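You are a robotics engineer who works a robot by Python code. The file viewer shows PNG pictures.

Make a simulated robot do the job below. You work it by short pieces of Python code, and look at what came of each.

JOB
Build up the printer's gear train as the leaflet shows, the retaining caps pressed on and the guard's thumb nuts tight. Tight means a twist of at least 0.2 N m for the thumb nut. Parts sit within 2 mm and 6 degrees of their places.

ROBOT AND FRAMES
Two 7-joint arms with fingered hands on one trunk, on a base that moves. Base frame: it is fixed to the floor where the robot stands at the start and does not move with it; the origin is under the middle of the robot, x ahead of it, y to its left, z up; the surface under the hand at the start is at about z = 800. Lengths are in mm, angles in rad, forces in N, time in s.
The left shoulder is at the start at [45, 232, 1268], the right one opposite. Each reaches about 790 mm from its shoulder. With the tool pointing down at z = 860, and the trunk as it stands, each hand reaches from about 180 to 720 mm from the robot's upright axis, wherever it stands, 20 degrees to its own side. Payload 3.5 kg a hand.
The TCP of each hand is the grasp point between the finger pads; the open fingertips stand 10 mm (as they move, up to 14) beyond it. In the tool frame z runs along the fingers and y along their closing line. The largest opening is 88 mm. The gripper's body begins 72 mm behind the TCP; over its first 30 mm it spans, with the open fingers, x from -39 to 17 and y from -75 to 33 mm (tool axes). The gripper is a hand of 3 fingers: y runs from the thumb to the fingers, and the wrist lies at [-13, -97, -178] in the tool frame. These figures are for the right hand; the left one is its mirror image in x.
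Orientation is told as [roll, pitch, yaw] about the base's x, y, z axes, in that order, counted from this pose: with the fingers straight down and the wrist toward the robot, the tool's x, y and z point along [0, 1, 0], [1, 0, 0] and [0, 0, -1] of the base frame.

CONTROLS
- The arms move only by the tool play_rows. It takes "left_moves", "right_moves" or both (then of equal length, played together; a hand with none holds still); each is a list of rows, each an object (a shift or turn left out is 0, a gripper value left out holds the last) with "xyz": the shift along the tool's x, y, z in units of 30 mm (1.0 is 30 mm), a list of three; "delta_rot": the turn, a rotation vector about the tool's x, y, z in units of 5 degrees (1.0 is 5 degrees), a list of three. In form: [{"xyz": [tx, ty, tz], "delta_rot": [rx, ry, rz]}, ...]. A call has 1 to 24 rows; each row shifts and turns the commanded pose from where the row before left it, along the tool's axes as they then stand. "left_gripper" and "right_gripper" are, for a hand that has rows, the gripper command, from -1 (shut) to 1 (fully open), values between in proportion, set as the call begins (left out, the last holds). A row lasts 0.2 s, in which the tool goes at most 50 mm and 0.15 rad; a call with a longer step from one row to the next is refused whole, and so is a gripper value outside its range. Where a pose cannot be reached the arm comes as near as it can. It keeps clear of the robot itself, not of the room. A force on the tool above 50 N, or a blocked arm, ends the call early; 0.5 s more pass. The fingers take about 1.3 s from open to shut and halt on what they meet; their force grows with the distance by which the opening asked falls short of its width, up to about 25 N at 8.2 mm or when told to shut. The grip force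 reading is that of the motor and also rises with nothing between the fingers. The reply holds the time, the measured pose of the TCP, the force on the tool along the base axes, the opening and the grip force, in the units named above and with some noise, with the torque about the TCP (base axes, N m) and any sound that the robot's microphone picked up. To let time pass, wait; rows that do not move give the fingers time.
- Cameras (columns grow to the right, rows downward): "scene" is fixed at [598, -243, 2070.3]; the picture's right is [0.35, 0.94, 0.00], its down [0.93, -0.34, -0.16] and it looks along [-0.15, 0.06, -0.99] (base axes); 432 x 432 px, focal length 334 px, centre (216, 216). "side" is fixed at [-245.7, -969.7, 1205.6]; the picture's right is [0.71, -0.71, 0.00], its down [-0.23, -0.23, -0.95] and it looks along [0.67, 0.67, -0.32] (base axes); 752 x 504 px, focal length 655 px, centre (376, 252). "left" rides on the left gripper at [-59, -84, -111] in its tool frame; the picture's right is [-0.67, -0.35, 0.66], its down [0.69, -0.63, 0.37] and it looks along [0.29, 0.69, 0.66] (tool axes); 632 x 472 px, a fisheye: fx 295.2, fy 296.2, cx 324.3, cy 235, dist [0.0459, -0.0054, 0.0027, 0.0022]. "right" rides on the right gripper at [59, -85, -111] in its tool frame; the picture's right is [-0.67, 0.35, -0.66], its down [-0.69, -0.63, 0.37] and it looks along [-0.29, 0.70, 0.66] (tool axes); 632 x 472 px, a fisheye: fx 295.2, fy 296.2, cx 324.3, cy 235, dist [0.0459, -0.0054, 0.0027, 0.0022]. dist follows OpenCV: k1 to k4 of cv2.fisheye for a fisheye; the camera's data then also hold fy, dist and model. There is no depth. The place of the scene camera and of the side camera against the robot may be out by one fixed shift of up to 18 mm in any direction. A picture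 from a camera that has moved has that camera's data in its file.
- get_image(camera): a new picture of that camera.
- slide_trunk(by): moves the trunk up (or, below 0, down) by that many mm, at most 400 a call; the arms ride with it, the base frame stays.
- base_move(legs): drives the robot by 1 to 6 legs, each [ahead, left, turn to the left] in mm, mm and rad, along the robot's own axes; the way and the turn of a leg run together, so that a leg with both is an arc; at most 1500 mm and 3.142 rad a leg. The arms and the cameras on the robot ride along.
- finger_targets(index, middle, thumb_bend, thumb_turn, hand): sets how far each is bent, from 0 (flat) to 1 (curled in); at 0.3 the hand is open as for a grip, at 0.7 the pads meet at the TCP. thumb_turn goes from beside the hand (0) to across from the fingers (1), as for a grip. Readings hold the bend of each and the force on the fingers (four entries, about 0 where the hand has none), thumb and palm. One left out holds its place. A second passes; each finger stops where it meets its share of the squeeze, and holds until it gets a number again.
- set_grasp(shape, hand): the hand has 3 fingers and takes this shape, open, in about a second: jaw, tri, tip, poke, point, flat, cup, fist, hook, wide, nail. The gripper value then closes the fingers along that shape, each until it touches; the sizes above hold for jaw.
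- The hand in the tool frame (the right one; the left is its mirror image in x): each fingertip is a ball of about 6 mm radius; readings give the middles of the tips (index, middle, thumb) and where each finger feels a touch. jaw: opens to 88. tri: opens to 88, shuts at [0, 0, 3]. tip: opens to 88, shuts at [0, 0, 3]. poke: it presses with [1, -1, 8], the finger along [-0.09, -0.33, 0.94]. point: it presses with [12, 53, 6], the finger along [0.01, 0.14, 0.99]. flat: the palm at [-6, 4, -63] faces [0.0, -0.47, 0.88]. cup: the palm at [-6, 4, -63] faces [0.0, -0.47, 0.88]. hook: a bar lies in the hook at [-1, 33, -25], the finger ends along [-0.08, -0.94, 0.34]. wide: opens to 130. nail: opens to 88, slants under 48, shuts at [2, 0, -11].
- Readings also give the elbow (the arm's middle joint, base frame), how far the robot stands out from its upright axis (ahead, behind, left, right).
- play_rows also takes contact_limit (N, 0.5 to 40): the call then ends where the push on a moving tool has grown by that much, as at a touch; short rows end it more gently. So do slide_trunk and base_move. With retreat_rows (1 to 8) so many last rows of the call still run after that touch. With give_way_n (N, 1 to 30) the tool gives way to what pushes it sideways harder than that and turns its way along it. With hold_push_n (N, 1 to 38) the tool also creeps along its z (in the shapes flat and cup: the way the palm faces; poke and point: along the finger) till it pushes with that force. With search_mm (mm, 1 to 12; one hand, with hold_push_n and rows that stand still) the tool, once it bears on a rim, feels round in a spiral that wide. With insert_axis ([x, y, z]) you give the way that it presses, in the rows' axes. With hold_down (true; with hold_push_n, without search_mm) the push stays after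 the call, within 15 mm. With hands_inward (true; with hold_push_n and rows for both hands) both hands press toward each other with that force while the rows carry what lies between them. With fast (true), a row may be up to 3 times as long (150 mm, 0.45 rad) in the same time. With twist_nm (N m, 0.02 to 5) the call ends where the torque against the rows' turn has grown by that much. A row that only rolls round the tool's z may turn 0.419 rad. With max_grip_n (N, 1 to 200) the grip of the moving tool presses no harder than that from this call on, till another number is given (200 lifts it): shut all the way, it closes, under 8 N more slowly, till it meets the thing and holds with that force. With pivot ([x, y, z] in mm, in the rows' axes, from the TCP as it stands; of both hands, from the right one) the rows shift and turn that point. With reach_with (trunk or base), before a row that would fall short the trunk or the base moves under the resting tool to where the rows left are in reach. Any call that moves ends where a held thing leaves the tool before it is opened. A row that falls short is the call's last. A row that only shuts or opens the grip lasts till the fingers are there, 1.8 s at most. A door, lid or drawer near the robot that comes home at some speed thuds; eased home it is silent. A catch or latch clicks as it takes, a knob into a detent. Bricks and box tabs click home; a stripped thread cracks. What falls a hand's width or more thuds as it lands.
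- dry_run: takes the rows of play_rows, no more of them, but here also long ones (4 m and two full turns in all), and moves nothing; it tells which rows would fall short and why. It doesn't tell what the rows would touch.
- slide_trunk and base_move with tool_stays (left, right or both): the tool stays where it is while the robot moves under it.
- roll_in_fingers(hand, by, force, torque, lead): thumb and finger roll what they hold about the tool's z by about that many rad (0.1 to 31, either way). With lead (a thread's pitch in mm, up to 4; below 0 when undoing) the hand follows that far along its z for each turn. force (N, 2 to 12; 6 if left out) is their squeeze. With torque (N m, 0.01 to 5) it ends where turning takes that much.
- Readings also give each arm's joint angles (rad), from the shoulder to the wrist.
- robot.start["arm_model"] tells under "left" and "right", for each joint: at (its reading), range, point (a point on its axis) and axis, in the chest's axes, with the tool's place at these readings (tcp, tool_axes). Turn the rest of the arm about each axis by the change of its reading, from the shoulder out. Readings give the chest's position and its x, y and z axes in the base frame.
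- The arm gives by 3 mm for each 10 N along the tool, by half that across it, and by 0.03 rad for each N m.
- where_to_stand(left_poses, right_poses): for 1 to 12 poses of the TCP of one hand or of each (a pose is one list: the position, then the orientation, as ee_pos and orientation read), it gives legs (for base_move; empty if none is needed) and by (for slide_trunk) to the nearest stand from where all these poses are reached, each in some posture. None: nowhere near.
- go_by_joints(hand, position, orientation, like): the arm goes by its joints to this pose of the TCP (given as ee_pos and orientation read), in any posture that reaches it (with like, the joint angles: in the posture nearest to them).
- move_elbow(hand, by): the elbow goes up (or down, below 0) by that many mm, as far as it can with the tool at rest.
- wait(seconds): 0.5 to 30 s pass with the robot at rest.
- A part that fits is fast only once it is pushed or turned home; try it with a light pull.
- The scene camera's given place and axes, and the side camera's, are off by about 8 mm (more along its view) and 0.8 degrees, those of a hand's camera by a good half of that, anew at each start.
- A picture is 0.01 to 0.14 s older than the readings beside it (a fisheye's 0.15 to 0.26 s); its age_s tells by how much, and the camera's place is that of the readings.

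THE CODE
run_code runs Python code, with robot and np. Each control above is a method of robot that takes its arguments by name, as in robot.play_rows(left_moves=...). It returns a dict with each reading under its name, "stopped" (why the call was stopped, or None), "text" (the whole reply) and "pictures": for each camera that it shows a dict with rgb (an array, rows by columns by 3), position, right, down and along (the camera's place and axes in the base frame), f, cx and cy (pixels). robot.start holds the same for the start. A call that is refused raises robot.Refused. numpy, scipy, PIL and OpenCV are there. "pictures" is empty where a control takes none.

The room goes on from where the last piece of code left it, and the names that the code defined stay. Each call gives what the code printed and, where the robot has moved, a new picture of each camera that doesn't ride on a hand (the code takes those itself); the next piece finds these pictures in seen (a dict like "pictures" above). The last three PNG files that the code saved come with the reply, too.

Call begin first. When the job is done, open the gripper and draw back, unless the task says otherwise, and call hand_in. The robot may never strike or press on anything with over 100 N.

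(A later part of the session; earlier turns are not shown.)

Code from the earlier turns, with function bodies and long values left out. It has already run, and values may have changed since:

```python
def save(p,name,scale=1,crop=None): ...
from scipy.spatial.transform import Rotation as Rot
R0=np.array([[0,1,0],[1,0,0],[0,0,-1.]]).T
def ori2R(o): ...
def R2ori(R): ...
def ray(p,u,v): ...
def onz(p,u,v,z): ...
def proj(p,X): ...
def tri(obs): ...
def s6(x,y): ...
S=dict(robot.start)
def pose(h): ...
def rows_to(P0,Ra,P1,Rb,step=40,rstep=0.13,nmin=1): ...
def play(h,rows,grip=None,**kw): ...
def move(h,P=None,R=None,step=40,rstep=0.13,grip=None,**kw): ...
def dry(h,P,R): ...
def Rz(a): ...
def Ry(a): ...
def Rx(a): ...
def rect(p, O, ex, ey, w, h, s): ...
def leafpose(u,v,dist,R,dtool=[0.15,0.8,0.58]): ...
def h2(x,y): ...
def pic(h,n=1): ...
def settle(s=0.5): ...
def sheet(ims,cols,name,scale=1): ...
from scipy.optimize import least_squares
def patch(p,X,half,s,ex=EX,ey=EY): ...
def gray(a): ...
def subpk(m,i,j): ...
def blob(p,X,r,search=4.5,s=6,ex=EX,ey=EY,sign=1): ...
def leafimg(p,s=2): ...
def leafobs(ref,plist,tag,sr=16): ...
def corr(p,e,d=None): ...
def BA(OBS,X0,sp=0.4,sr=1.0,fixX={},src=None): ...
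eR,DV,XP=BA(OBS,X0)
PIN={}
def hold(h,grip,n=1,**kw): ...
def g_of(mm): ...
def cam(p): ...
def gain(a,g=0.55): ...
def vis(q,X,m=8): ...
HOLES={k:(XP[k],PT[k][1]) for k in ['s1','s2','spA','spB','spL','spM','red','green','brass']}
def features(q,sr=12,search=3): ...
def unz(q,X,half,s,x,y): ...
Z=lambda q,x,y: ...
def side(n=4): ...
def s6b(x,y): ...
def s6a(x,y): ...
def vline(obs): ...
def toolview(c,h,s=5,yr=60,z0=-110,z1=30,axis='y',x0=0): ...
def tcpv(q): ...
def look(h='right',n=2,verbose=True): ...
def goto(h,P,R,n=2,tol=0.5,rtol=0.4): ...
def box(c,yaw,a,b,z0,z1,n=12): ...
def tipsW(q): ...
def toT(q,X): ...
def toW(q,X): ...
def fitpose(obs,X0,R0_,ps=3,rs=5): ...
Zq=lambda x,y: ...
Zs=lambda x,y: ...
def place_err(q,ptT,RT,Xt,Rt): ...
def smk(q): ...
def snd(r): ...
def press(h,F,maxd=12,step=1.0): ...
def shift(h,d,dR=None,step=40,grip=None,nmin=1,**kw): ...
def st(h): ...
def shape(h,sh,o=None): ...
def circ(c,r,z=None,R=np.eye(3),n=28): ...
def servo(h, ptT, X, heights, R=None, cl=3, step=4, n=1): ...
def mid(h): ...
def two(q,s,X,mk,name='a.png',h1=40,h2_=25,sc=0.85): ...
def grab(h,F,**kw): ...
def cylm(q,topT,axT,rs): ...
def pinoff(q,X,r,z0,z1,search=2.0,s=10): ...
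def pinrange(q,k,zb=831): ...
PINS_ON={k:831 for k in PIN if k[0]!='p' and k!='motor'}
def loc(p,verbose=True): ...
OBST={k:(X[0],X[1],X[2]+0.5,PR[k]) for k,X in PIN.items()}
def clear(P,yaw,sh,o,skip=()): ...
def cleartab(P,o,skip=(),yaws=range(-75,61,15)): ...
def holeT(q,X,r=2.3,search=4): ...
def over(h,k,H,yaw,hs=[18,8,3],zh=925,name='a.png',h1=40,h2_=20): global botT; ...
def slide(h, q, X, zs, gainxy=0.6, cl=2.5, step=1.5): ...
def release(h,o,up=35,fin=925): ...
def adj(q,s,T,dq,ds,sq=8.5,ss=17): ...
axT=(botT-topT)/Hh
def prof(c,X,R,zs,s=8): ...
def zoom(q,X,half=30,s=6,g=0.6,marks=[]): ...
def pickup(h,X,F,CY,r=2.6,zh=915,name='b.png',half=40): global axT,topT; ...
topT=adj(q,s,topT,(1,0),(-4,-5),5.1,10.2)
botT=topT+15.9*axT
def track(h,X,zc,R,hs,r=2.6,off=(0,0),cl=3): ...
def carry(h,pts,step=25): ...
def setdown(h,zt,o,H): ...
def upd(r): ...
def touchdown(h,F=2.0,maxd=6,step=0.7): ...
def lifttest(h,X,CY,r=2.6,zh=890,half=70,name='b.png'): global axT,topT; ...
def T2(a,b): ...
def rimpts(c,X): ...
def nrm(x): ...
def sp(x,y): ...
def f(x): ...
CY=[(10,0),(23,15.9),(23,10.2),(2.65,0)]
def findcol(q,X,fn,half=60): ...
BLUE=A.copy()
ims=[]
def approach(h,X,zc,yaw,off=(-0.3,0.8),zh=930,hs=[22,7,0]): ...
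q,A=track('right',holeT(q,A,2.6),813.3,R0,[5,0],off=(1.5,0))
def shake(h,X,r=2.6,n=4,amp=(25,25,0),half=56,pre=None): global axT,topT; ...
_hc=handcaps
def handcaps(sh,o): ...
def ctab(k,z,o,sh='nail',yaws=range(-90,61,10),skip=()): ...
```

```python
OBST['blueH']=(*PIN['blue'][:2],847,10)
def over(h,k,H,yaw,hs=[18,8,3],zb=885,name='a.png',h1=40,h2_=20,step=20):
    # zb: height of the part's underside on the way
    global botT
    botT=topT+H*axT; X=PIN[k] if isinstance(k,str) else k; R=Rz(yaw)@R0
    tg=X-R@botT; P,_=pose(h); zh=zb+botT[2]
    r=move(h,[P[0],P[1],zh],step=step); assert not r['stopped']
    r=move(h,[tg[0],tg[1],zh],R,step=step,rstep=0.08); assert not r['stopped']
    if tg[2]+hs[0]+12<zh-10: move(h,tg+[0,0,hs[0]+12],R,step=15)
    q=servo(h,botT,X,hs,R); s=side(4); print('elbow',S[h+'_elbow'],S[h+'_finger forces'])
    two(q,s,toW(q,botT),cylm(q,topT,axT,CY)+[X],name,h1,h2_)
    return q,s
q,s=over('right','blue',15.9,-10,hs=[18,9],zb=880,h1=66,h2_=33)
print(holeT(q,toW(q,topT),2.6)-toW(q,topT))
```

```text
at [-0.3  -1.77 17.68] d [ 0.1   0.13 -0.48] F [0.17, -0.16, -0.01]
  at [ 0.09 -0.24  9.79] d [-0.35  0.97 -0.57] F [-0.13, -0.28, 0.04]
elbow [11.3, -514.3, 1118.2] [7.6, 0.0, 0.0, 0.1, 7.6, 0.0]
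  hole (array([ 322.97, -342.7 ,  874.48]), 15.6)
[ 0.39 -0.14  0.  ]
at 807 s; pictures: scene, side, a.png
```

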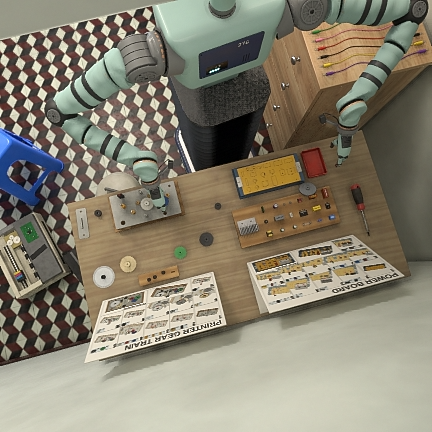

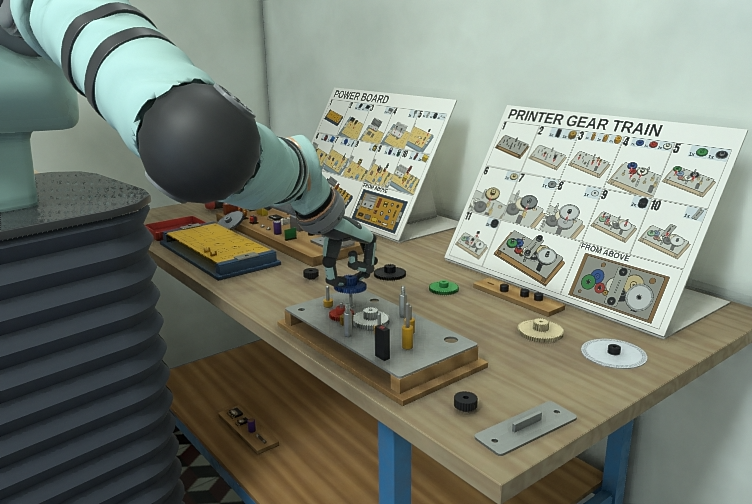

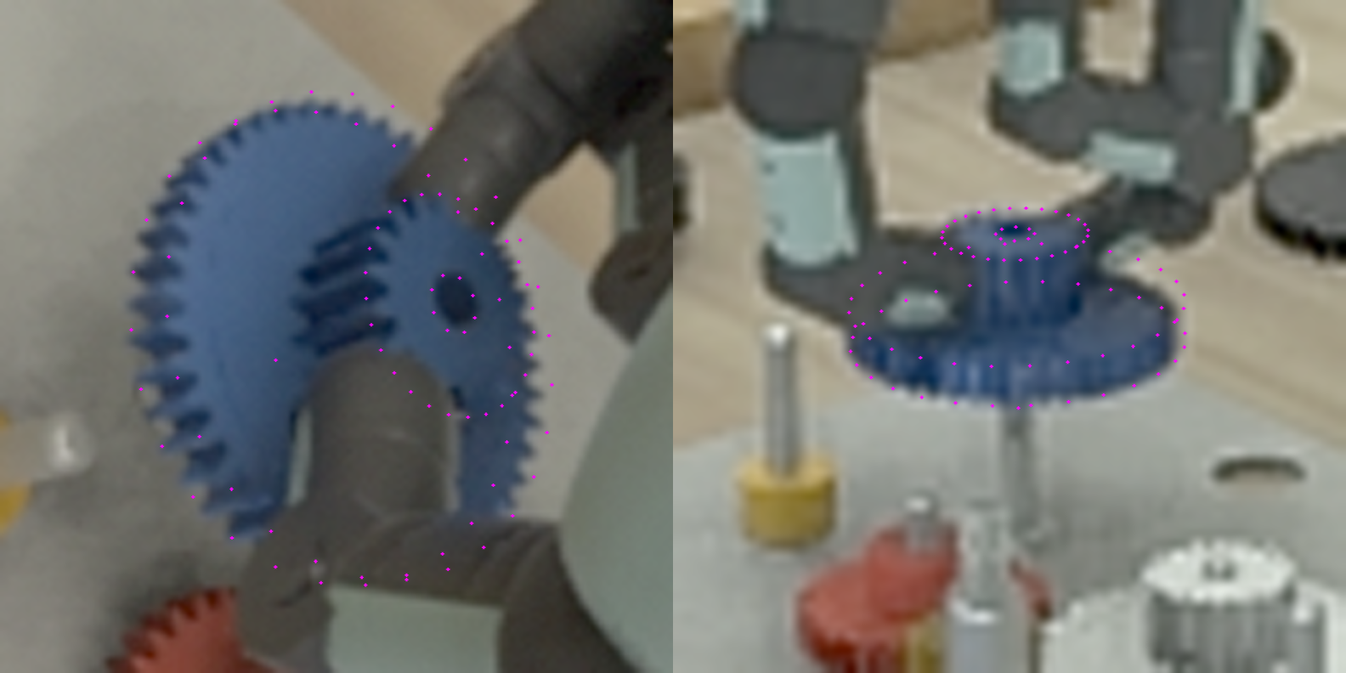

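```python
X=PIN['blue']
topT=adj(q,s,topT,(-2,0),(-3,-2),5.1,10.2); botT=topT+15.9*axT
q=servo('right',botT,X,[5,2.5],None,step=2)
q=slide('right',q,X,[845,841,836,833,828],cl=3.5,step=1.2)
if toW(q,botT)[2]<832.5:
    q=release('right',22,up=40,fin=905); s=side(3)
    two(q,s,[X[0],X[1],838],[circ(X,23,831),circ(X,23,836.7),circ(X,10,846.9)],h1=66,h2_=33,sc=0.7)
else:
    print(S['right_touch']); s=side(3); two(q,s,toW(q,botT),cylm(q,topT,axT,CY)+[X],'b.png',h1=66,h2_=33)
```

```text
adj [ 0.32 -0.3  -0.24] [array([ 0.1, -0. ]), array([-0.,  0.])]
  at [-0.65 -0.29  4.72] d [-0.55  0.78 -0.11] F [-0.3, -0.56, -0.41]
  at [0.39 0.28 2.04] d [-0.69  0.52  0.12] F [0.61, -0.09, -0.05]
  bottom [-0.41  0.39] 844.6 F [-0.37, -0.92, 0.17] open 8.9
  bottom [-0.32  0.32] 841.8 F [-0.02, -1.34, -0.03] open 10.0
  bottom [0.07 0.28] 836.1 F [-1.2, -0.37, 0.5] open 9.9
  bottom [-0.04 -0.19] 833.5 F [-1.41, 0.73, 0.22] open 9.9
STOP stopped in row 3 (right hand): the force on the tool changed by as much as was asked; the commanded pose now l
  bottom [0.13 0.36] 831.9 F [-1.7, -0.42, 1.1] open 10.4
released 22.1 [-0.39, -0.03, 0.8]
at 824 s; pictures: scene, side, a.png
```

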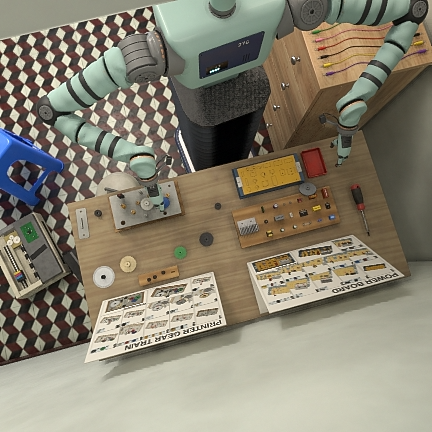

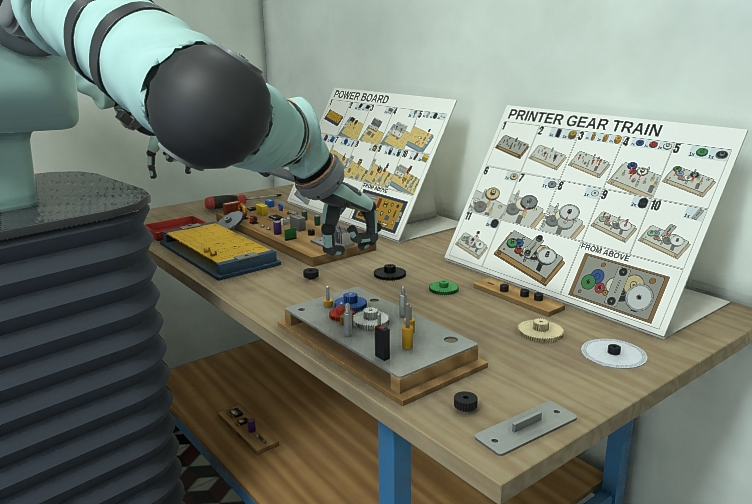

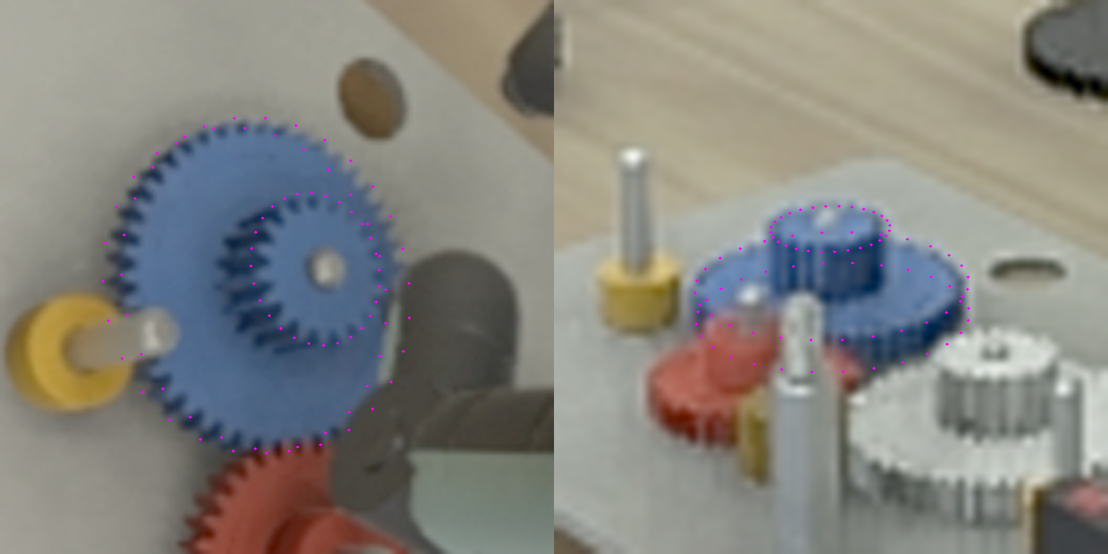

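```python
def nailpick(h,A,zs,yaw,o,r=2.6,F=6,x0=1.5,zh=910,first=True):
    hold(h,g_of(o),3); settle(); R=Rz(yaw)@R0
    if first: q=approach(h,A,zs+7.2,yaw,off=(x0,0),zh=zh,hs=[24,12])
    else: q=look(h,1,False)
    q,A=track(h,holeT(q,A,r),zs+7.2,R,[5,0],r=r,off=(x0,0))
    touchdown(h,1.2,4)
    hold(h,-1,3,max_grip_n=F,hold_push_n=2.5); settle(); print(S[h+'_fingertips'],S[h+'_finger forces'],S[h+'_touch'],S[h+'_mean force'])
    return A
A=XP['green'].copy(); HOLES.pop('green')
A=nailpick('right',A,806.2,5,21)
CY=[(7.3,0),(24,13.8),(24,8.1),(2.65,0)]
shake('right',A,n=4,amp=(-25,0,0))
```

```text
at [ 0.35 -1.02 24.53] d [-0.12 -0.02 -0.19] F [0.13, 0.37, -0.35]
  at [ 1.31 -0.65 12.1 ] d [ 0.02  0.91 -0.36] F [-0.09, -0.52, -0.11]
  hole (array([ 517.56, -350.78,  814.33]), 27.7)
  hole (array([ 517.57, -350.79,  814.33]), 26.7)
  at [-0.61  0.97  5.15] [-0.13, -0.28, 0.18]
  hole (array([ 517.53, -350.82,  814.33]), 22.1)
  at [ 0.81 -0.3  -0.62] [0.32, 0.28, 0.39]
  hole (array([ 517.66, -350.62,  814.33]), 22.3)
in tool [  2.05  -0.64 -11.55] tips z [812.11 842.1  813.46]
   z [518.6, -352.7, 803.3] [0.2, -0.28, 0.13] [0.0, 0.1, 0.1, 0.0, 0.0, 0.0] None
   z [518.5, -352.3, 802.8] [0.12, 0.17, -0.13] [0.1, 0.0, 0.0, 0.0, 0.0, 0.0] None
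   z [517.1, -352.7, 802.0] [-0.11, 0.16, 0.74] [0.5, 0.0, 0.1, 0.0, 0.0, 0.0] [[4.8, 14.2, -4.1], None, None]
   z [516.9, -353.0, 802.3] [0.48, -0.1, 2.26] [2.3, 0.0, 0.2, 0.1, 0.0, 0.0] [[4.6, 13.7, -4.2], None, None]
[[2.1, 9.0, -10.0], [-7.0, -2.7, -44.9], [3.0, -13.8, -11.3]] [4.1, 0.0, 0.0, 0.0, 2.5, 0.1] [[3.9, 5.1, -8.2], None, [1.2, -9.4, -11.5]] [0.12, -0.1, 1.83]
  hole (array([ 515.03, -350.24,  814.33]), 19.4)
start [  2.16  -2.18 -12.79]
3.5 [-0.15 -0.16  0.  ] [2.5, 0.0, 0.0, 0.0, 2.7, 0.0] [2.5, 9.9, -9.8] [3.0, -13.8, -11.3] [[0.6, 6.1, -10.3], None, [1.2, -8.3, -11.1]]
6.4 [-0.14 -0.11  0.  ] [2.7, 0.0, 0.0, 0.0, 2.7, 0.0] [2.5, 9.9, -9.8] [3.0, -13.8, -11.3] [[1.6, 5.9, -10.6], None, [1.2, -8.7, -11.6]]
9.1 [-0.25 -0.15  0.  ] [2.6, 0.1, 0.1, 0.0, 2.7, 0.0] [2.5, 9.9, -9.8] [3.0, -13.8, -11.3] [[0.6, 5.9, -9.7], None, [0.7, -8.3, -11.7]]
12.0 [-0.25 -0.14  0.  ] [2.6, 0.0, 0.1, 0.0, 2.7, 0.0] [2.5, 9.9, -9.8] [3.0, -13.8, -11.3] [[0.6, 5.8, -10.6], None, [1.1, -9.3, -11.3]]
at 854 s; pictures: scene, side, a.png
```

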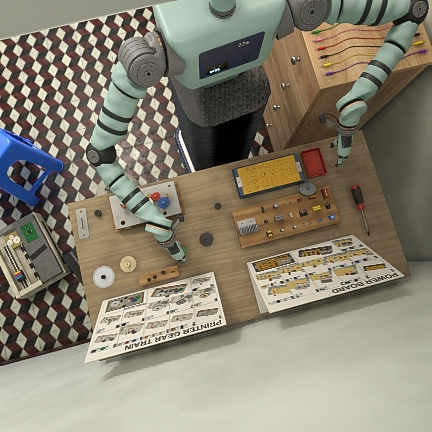

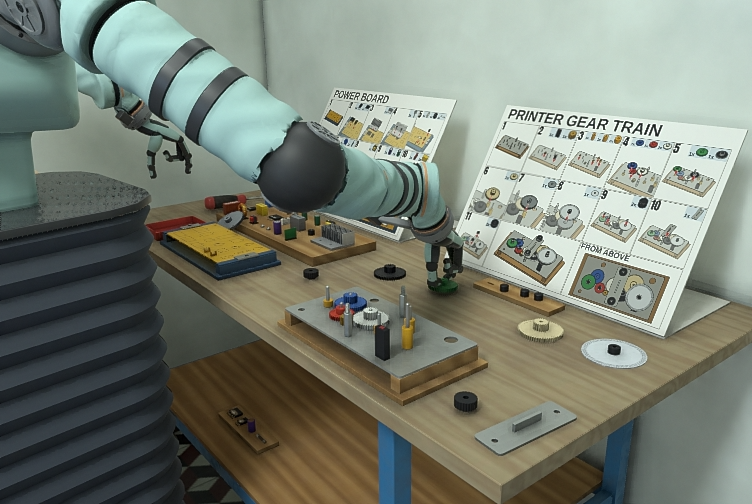

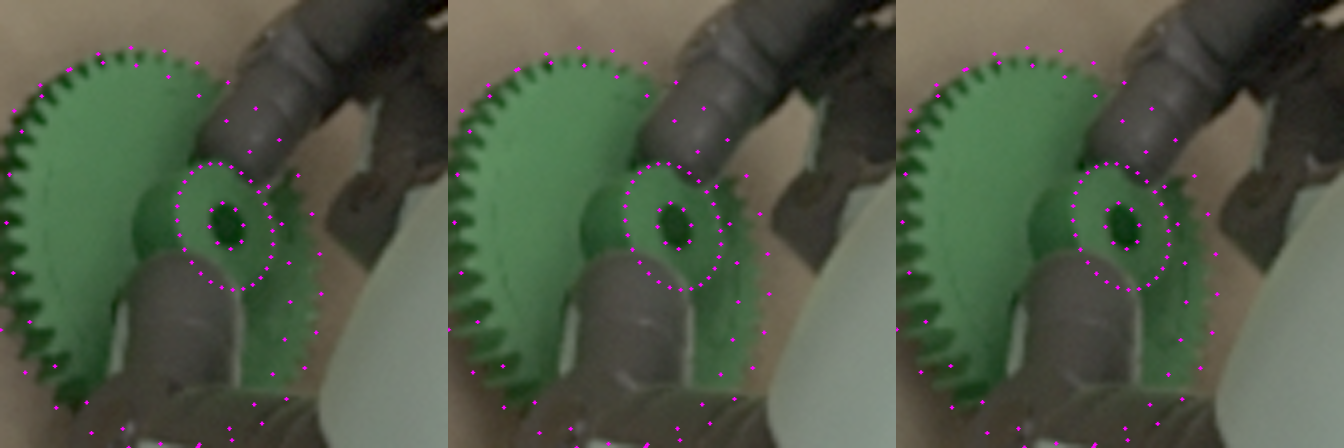

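```python
shift('right',[0,0,-4],step=2); touchdown('right',2.5,6)
hold('right',-1,4,max_grip_n=10,hold_push_n=3.5); settle(); h='right'; print(S[h+'_fingertips'],S[h+'_finger forces'],S[h+'_touch'],S[h+'_mean force'],S['right_grasp_force'])
q=look('right',1,False); A=toW(q,topT); A[2]=814.3
shake('right',A,n=4,amp=(-25,0,0))
```

```text
z [515.6, -354.1, 803.0] [-0.12, 0.16, 0.65] [3.1, 0.0, 0.1, 0.0, 3.0, 0.0] [[1.9, 6.2, -7.8], None, [0.9, -8.4, -11.1]]
   z [515.6, -353.7, 802.7] [0.02, -0.18, 1.02] [3.8, 0.1, 0.0, 0.0, 3.2, 0.0] [[1.1, 5.8, -8.2], None, [0.9, -9.2, -11.2]]
   z [516.2, -353.7, 800.6] [-0.2, 0.34, 2.1] [5.8, 0.1, 0.0, 0.1, 5.8, 0.0] [[1.2, 5.4, -7.3], None, [0.1, -9.8, -9.4]]
   z [516.0, -354.0, 800.5] [0.99, 0.27, 3.88] [7.6, 0.0, 0.0, 0.1, 5.8, 0.1] [[1.9, 5.6, -6.4], None, [-0.9, -8.4, -8.6]]
[[3.1, 8.8, -11.1], [-7.0, -1.8, -48.4], [3.0, -13.8, -11.3]] [10.6, 0.0, 0.0, 0.1, 9.6, 0.1] [[0.8, 6.1, -7.2], None, [-0.4, -8.2, -8.1]] [0.33, 0.43, 3.43] 9.9
  hole (array([ 514.26, -351.3 ,  814.3 ]), 19.4)
start [  1.54  -2.65 -13.34]
3.7 [-0.11 -0.2   0.  ] [4.4, 0.0, 0.0, 0.0, 4.2, 0.0] [3.1, 8.9, -10.1] [3.0, -13.8, -11.3] [[1.0, 6.2, -8.0], None, [0.4, -9.2, -10.0]]
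6.5 [-0.09 -0.19  0.  ] [4.3, 0.0, 0.0, 0.1, 4.2, 0.0] [3.1, 8.9, -10.1] [3.0, -13.8, -11.3] [[0.4, 6.0, -7.9], None, [0.0, -8.2, -10.6]]
9.3 [-0.23 -0.22  0.  ] [4.2, 0.0, 0.0, 0.1, 4.2, 0.1] [3.1, 8.9, -10.1] [3.0, -13.8, -11.3] [[1.3, 6.2, -8.1], None, [0.7, -9.4, -10.3]]
12.1 [-0.21 -0.18  0.  ] [4.3, 0.1, 0.0, 0.1, 4.3, 0.0] [3.1, 8.9, -10.1] [3.0, -13.8, -11.3] [[0.6, 6.1, -7.6], None, [0.3, -8.9, -10.1]]
at 873 s; pictures: scene, side, a.png
```

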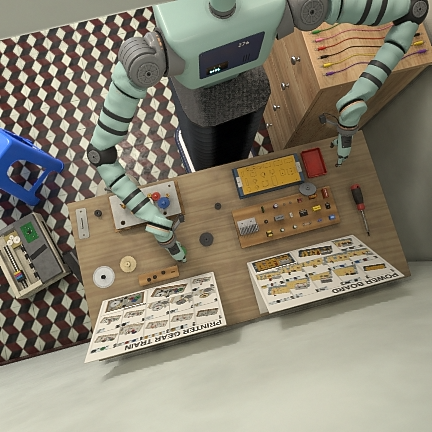

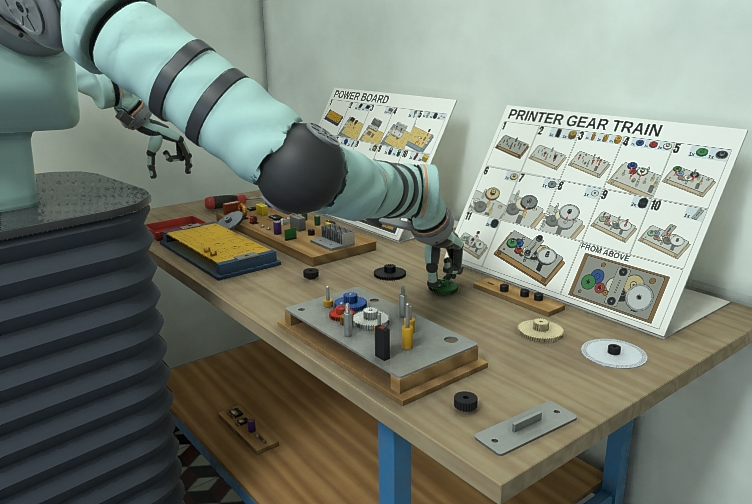

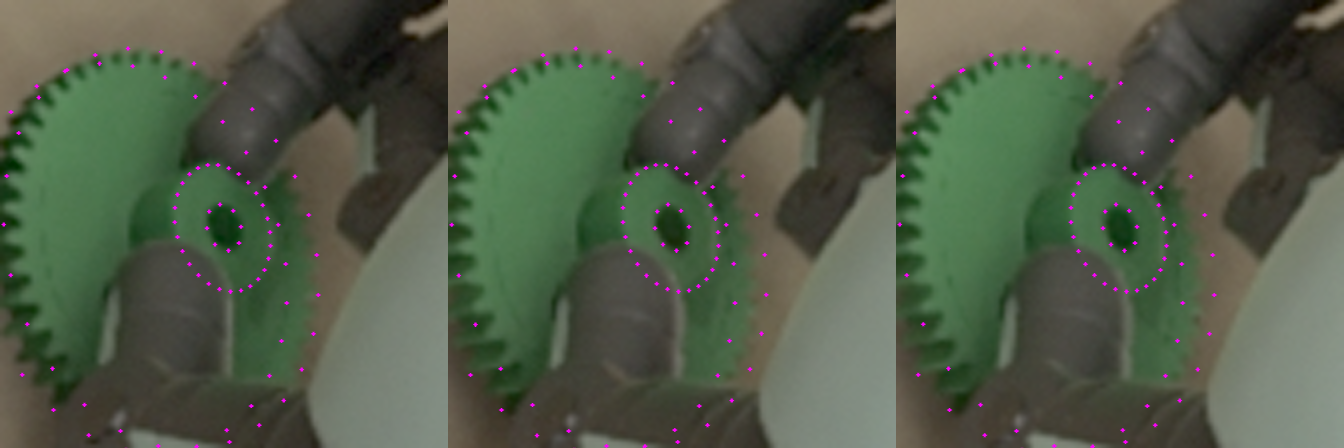

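```python
PINS_ON.pop('green')
q,s=over('right','green',13.8,5,hs=[12,7],zb=876,h1=66,h2_=33)
print(holeT(q,toW(q,topT),2.6)-toW(q,topT))
```

```text
at [-0.58  0.11 11.56] d [ 1.21  0.79 -0.09] F [-0.5, -0.1, -0.12]
  at [-0.62 -0.62  6.97] d [ 0.25  0.1  -0.57] F [0.27, -0.2, -0.19]
elbow [-8.0, -514.4, 1127.3] [4.4, 0.1, 0.0, 0.1, 4.3, 0.1]
  hole (array([ 299.41, -320.42,  881.06]), 18.8)
[-0.22 -0.59  0.  ]
at 879 s; pictures: scene, side, a.png
```

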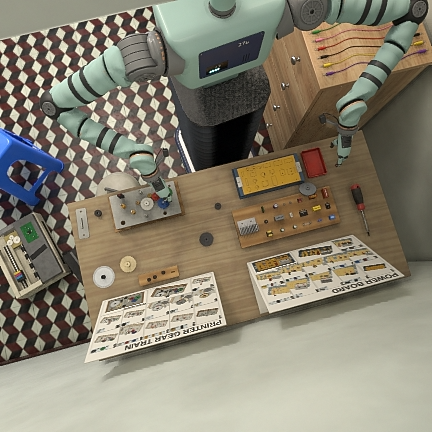

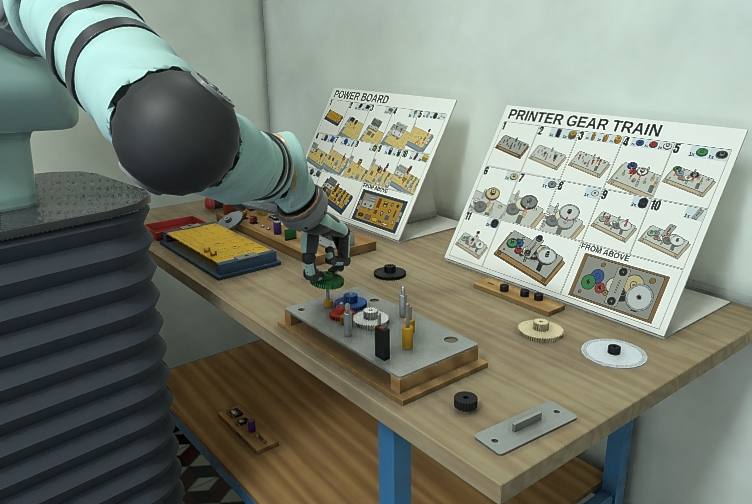

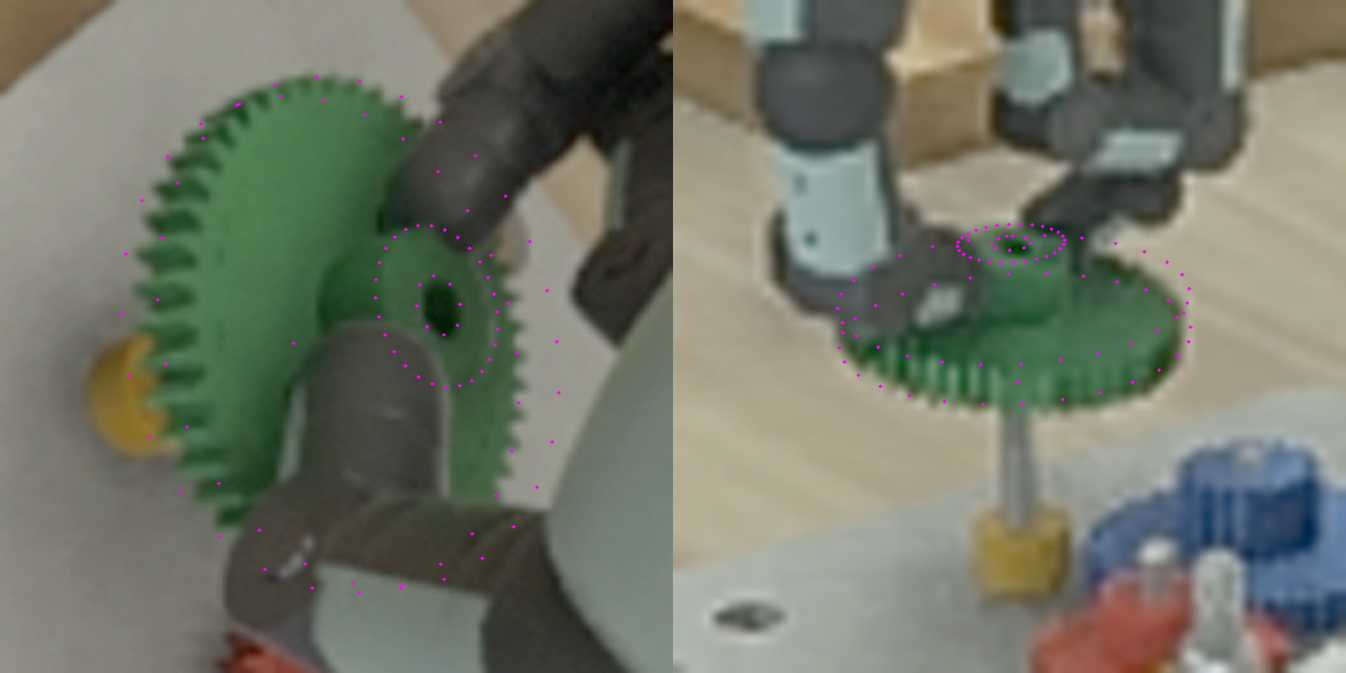

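```python
from scipy.spatial import ConvexHull
def disp2px(c,X,half,sc,x,y):
    k=800//(2*half); W=2*half*k; x=(x+0.5)/sc-0.5; y=(y+0.5)/sc-0.5; return np.array(unz(c,X,half,k,x,y)[1:])
def hulld(U,P):
    eq=ConvexHull(U).equations; return (np.array(P)@eq[:,:2].T+eq[:,2]).max(1)
def fitgear(q,s,pq,ps,hq,hs,R_,d0,d1,h1=66,h2_=33,sc=0.85):
    Xc=toW(q,botT); Pq=[disp2px(q,Xc,h1,sc,*a) for a in pq]; Ps=[disp2px(s,Xc,h2_,sc,*a) for a in ps]
    def un(x): a=np.array([x[3],x[4],1.]); return topT+x[:3],a/np.linalg.norm(a)
    def f(x):
        t,a=un(x); Rq=Rot.align_vectors([q['Rv']@-a],[[0,0,1]])[0].as_matrix()
        C=np.vstack([circ(toW(q,t+a*d),R_+x[5],R=Rq,n=90) for d in(d0,d1)])
        r=[hulld(proj(q,C),Pq)/0.6,(proj(q,toW(q,t))-disp2px(q,Xc,h1,sc,*hq))/0.4,x[:3]/1.5,[x[5]/0.5]]
        if len(Ps): r.append(hulld(proj(s,C),Ps)/0.5)
        if hs: r.append((proj(s,toW(q,t))-disp2px(s,Xc,h2_,sc,*hs))/0.4)
        return np.concatenate(r)
    so=least_squares(f,np.r_[0,0,0,axT[0],axT[1],0],x_scale=[1,1,1,.05,.05,1],loss='soft_l1'); t,a=un(so.x)
    print('shift',so.x[:3],'axis',a,'tilt',np.degrees(np.arccos(-(q['Rv']@a)[2])).round(1),'dr',so.x[5].round(2),'rms',np.sqrt(np.mean(so.fun**2)).round(2))
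    return t,a
t_,a_=fitgear(q,s,[(310,74),(240,103),(183,160),(150,215),(137,262),(136,345),(165,440),(222,524),(521,328),(522,380),(508,272),(420,118),(385,88)],[(1181,320),(1175,355),(1130,398),(1060,409),(1000,406),(900,381),(850,352),(1140,268)],(441,308),(1015,247),24,8.1,13.8)
two(q,s,toW(q,botT),cylm(q,t_,a_,CY),'a.png',66,33)
```

```text
shift [-0.56  0.21  0.22] axis [ 0.14 -0.04  0.99] tilt 8.4 dr -0.72 rms 0.89
at 879 s; pictures: a.png
```

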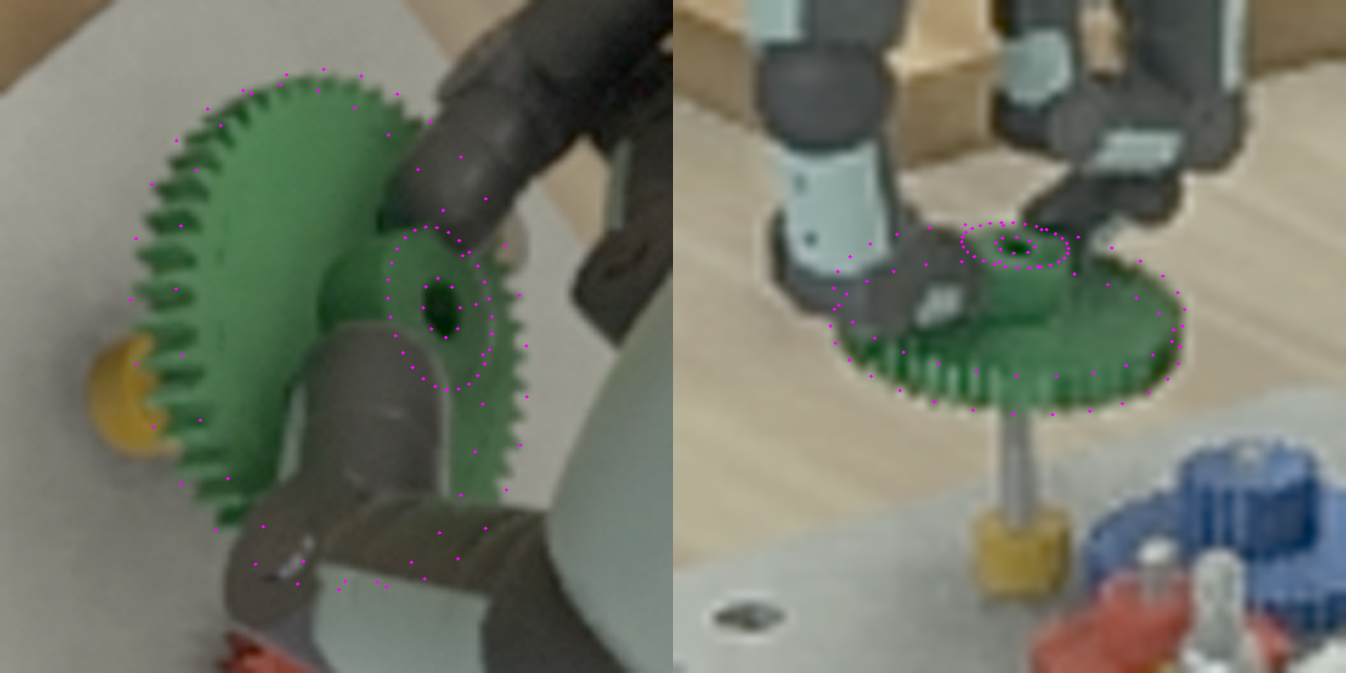

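```python
h='right'
topT,axT=t_.copy(),a_.copy(); botT=topT+13.8*axT
def align(a,b):
    a=np.array(a,float)/np.linalg.norm(a); b=np.array(b,float)/np.linalg.norm(b); v=np.cross(a,b); s_=np.linalg.norm(v)
    return np.eye(3) if s_<1e-9 else Rot.from_rotvec(v/s_*np.arctan2(s_,a@b)).as_matrix()
q=look(h,1)
Rl=align(q['Rv']@axT,[0,0,-1])@q['Rv']; print(np.degrees(R2ori(Rl)), toW(q,botT)-PIN['green'])
q=servo(h,botT,PIN['green'],[9,4],Rl); s=side(4)
print('tilt',np.degrees(np.arccos(-(q['Rv']@axT)[2])),S[h+'_finger forces'])
two(q,s,toW(q,botT),cylm(q,topT,axT,CY)+[PIN['green']],'a.png',66,33)
```

```text
loc n 25 [] pins ['grey'] [-0.02] d [ 0.27  0.08 -0.55  0.75  0.78  0.11]
  tcp vis [ 302.51 -321.14  867.76] [ 0.02 -0.33  5.12] read [ 302.1 -321.3  868.3]
[-8.15 -2.38  5.32] [-1.12  0.69  6.91]
  at [-0.7   0.56  9.17] d [0.59 0.41 0.01] F [0.24, -0.14, -0.01]
  at [-0.06  1.28  3.88] d [ 0.31  0.45 -0.16] F [0.33, 0.32, 0.12]
tilt 0.15523564041035565 [4.0, 0.0, 0.0, 0.0, 4.0, 0.0]
at 883 s; pictures: scene, side, a.png
```

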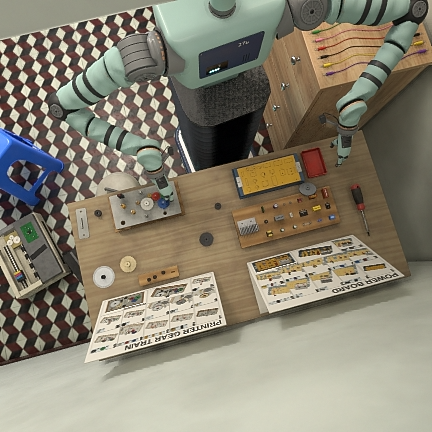

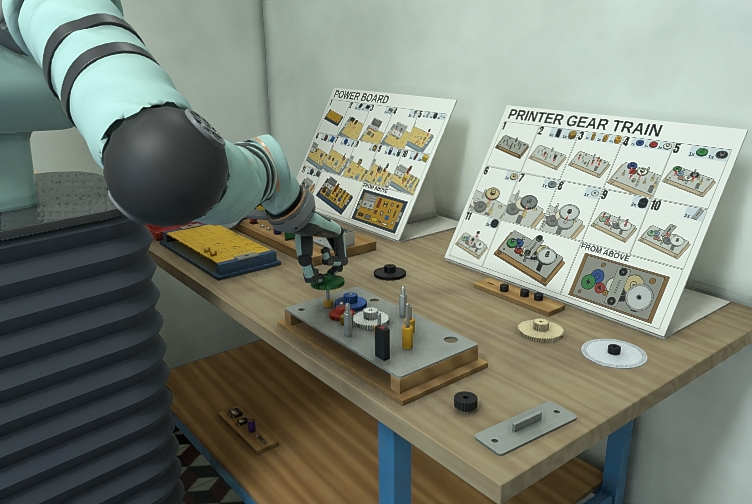

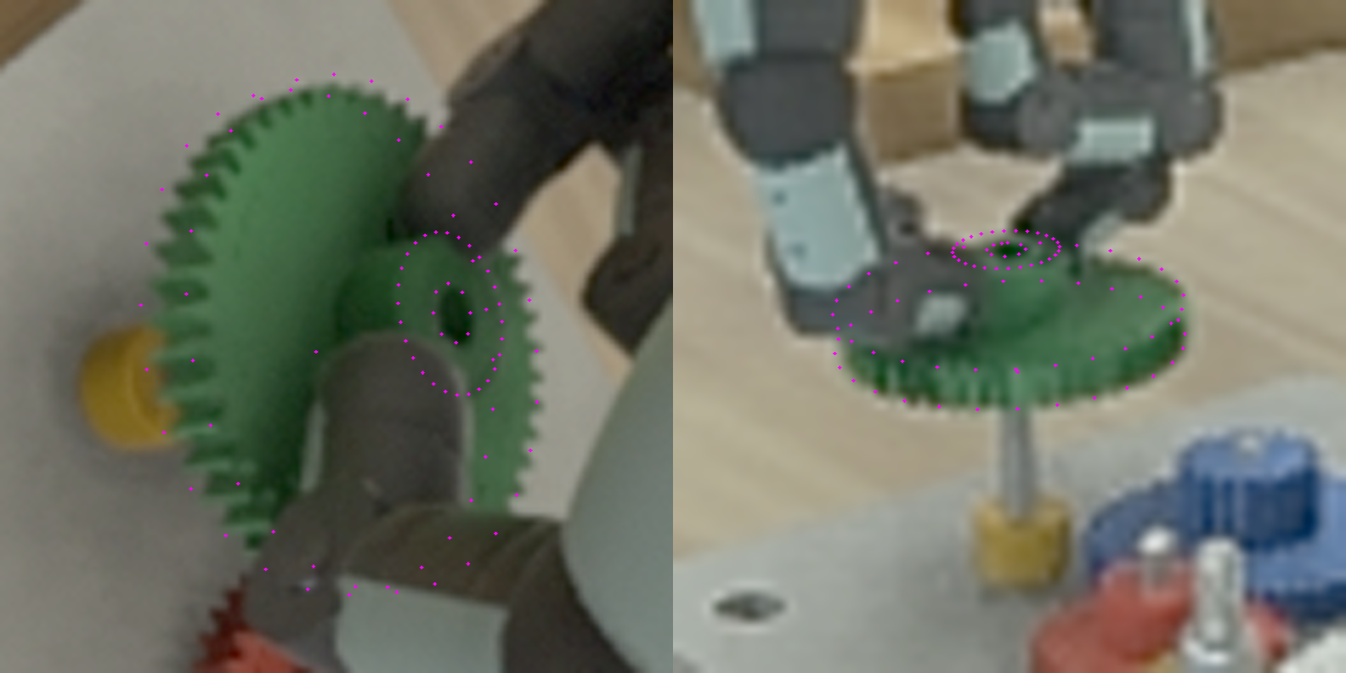

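```python
X=PIN['green']
q=slide(h,q,X,[X[2]+1.5],gainxy=1.0,cl=3.5,step=1.2)
q=slide(h,q,X,[X[2]-1,X[2]-4,X[2]-9],cl=3.5,step=1.2)
s=side(4); print(S[h+'_finger forces'])
two(q,s,toW(q,botT),cylm(q,topT,axT,CY)+[PIN['green']],'a.png',66,33)
```

```text
bottom [-0.37 -0.59] 862.2 F [-0.37, -0.01, 0.09] open 9.3
STOP stopped in row 3 (right hand): the force on the tool changed by as much as was asked; the commanded pose now l
  bottom [-0.22 -0.57] 861.2 F [-0.93, 0.54, -0.2] open 8.9
[4.0, 0.1, 0.0, 0.1, 5.2, 0.0]
at 887 s; pictures: scene, side, a.png
```

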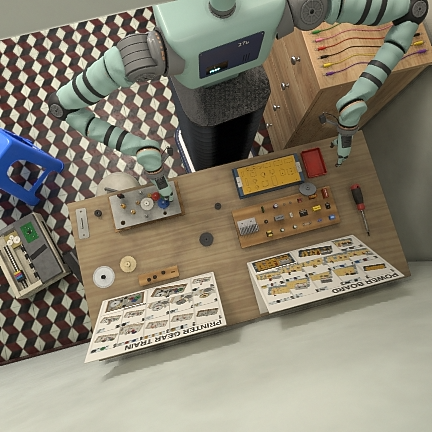

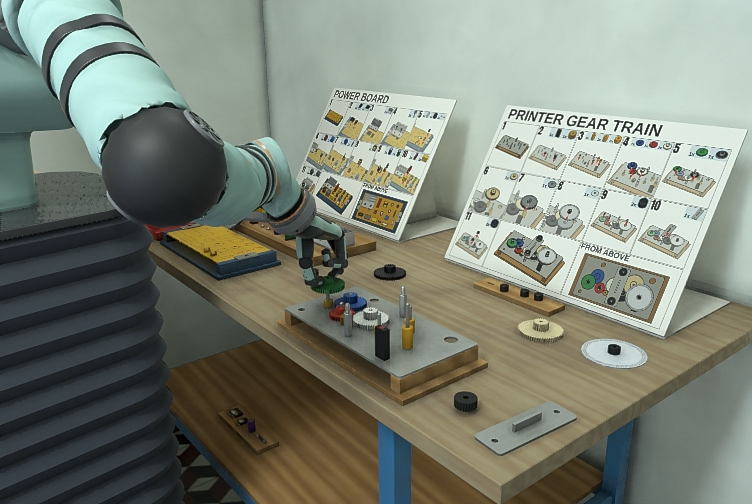

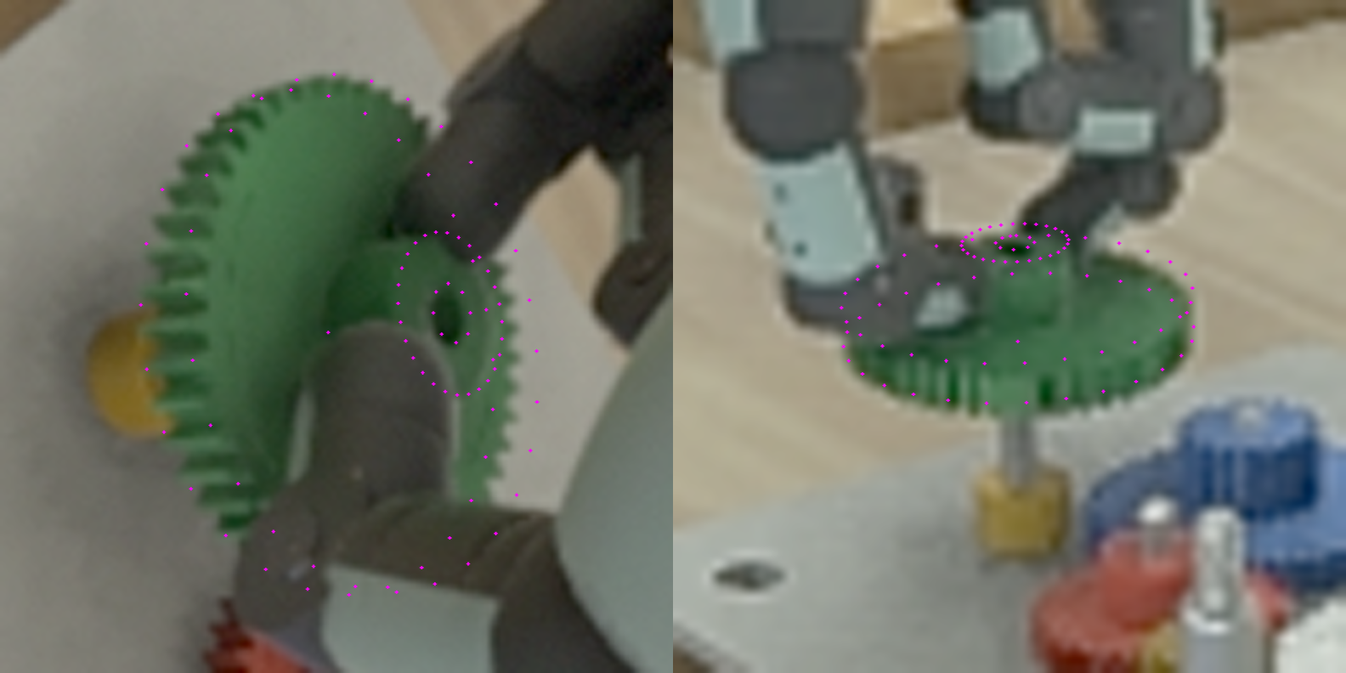

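```python
pq=[(325,75),(270,90),(215,120),(180,160),(157,195),(147,270),(143,320),(160,410),(195,490),(225,532),(505,265),(517,320),(516,390),(505,445),(400,90),(435,125)]
ps=[(x-673,y) for x,y in [(845,350),(870,385),(930,407),(1000,416),(1080,413),(1150,388),(1190,345),(1192,305),(1160,270),(1110,252)]]
t_,a_=fitgear(q,s,pq,ps,(446,315),(1012-673,247),24,8.1,13.8)
print(toW(q,t_+13.8*a_)-PIN['green'], q['Rv']@a_, S[h+'_fingertips'],S[h+'_touch'])
two(q,s,toW(q,botT),cylm(q,t_,a_,CY)+[PIN['green']],'a.png',66,33)
```

```text
shift [-0.2   0.18  1.05] axis [ 0.21 -0.02  0.98] tilt 4.0 dr -0.52 rms 0.74
[ 0.2   0.07 -0.02] [ 0.01  0.07 -1.  ] [[3.3, 7.8, -10.1], [-6.1, -2.4, -48.4], [2.4, -13.2, -11.9]] [[1.2, 4.5, -9.2], None, [2.2, -8.8, -7.9]]
at 887 s; pictures: a.png
```

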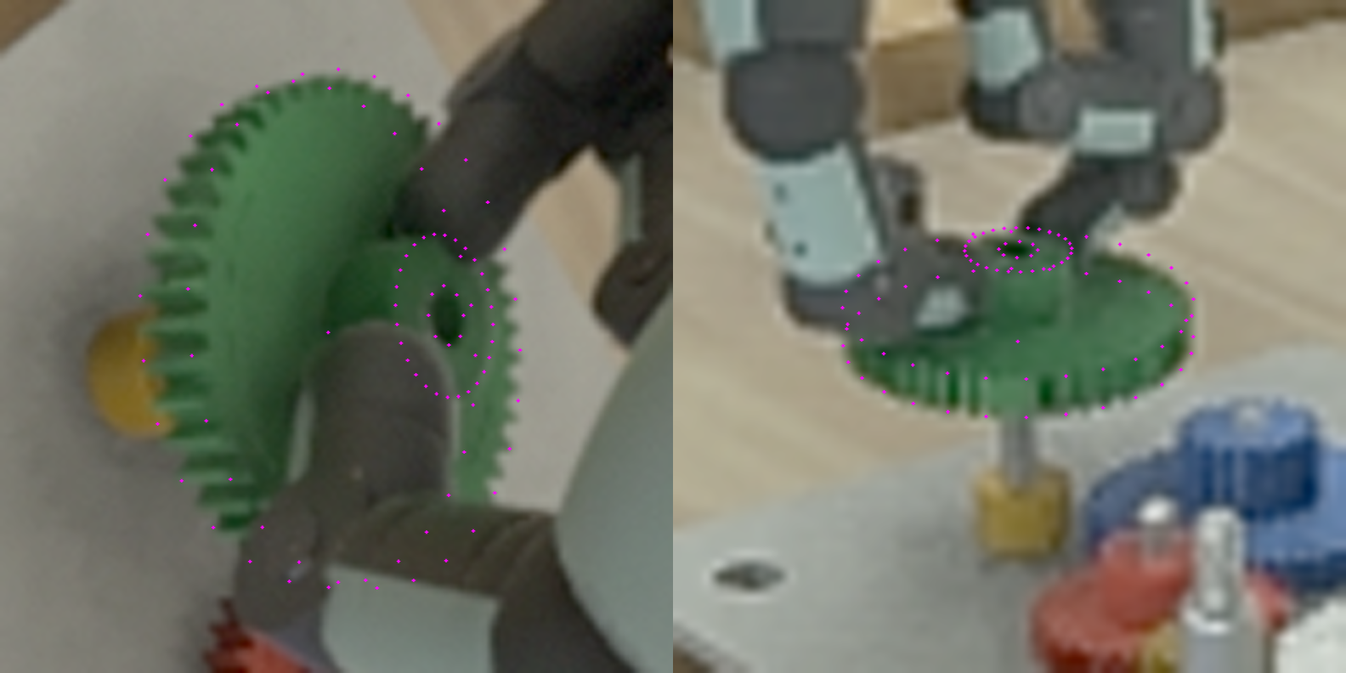

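```python
topT,axT=t_.copy(),a_.copy(); botT=topT+13.8*axT
d=PIN['green']-toW(q,topT); d[2]=0; print(d)
shift(h,d+[-0.3,0,0]); settle(); print(S[h+'_mean force'])
for i in range(6):
    shift(h,[0,0,-0.8]); q=look(h,1,False); f=S[h+'_mean force']; print(toW(q,topT)-PIN['green'],f,S[h+'_finger forces'],S[h+'_fingertips'][0],S[h+'_fingertips'][2])
    if np.linalg.norm(f)>2.5: break
s=side(4); two(q,s,toW(q,botT),cylm(q,topT,axT,CY)+[PIN['green']],'a.png',66,33)
```

```text
[-0.    0.88  0.  ]
[0.02, -0.13, -0.01]
[ 0.06 -0.57 13.15] [-0.04, -0.08, -0.36] [4.3, 0.0, 0.1, 0.0, 4.6, 0.1] [3.3, 7.8, -10.1] [2.4, -13.2, -11.9]
[-0.01 -0.49 11.67] [0.35, 0.01, 0.09] [4.3, 0.1, 0.0, 0.0, 4.6, 0.0] [3.3, 7.8, -10.1] [2.4, -13.2, -11.9]
[-0.12 -0.21 11.2 ] [-0.06, -0.34, 0.1] [4.2, 0.0, 0.0, 0.0, 4.5, 0.0] [3.3, 7.8, -10.1] [2.4, -13.2, -11.9]
[-0.2   0.18 10.35] [0.2, -0.36, -0.24] [4.4, 0.0, 0.0, 0.1, 4.5, 0.1] [3.3, 7.8, -10.1] [2.4, -13.2, -11.9]
[ 0.08 -0.12  9.  ] [-0.49, 0.29, -0.3] [4.4, 0.1, 0.1, 0.1, 4.9, 0.0] [2.3, 9.0, -11.1] [2.4, -13.2, -11.9]
[ 0.03 -0.1   9.03] [-0.07, 0.32, -0.23] [4.4, 0.0, 0.1, 0.1, 4.9, 0.0] [2.3, 9.0, -11.1] [2.4, -13.2, -11.9]
at 893 s; pictures: scene, side, a.png
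```

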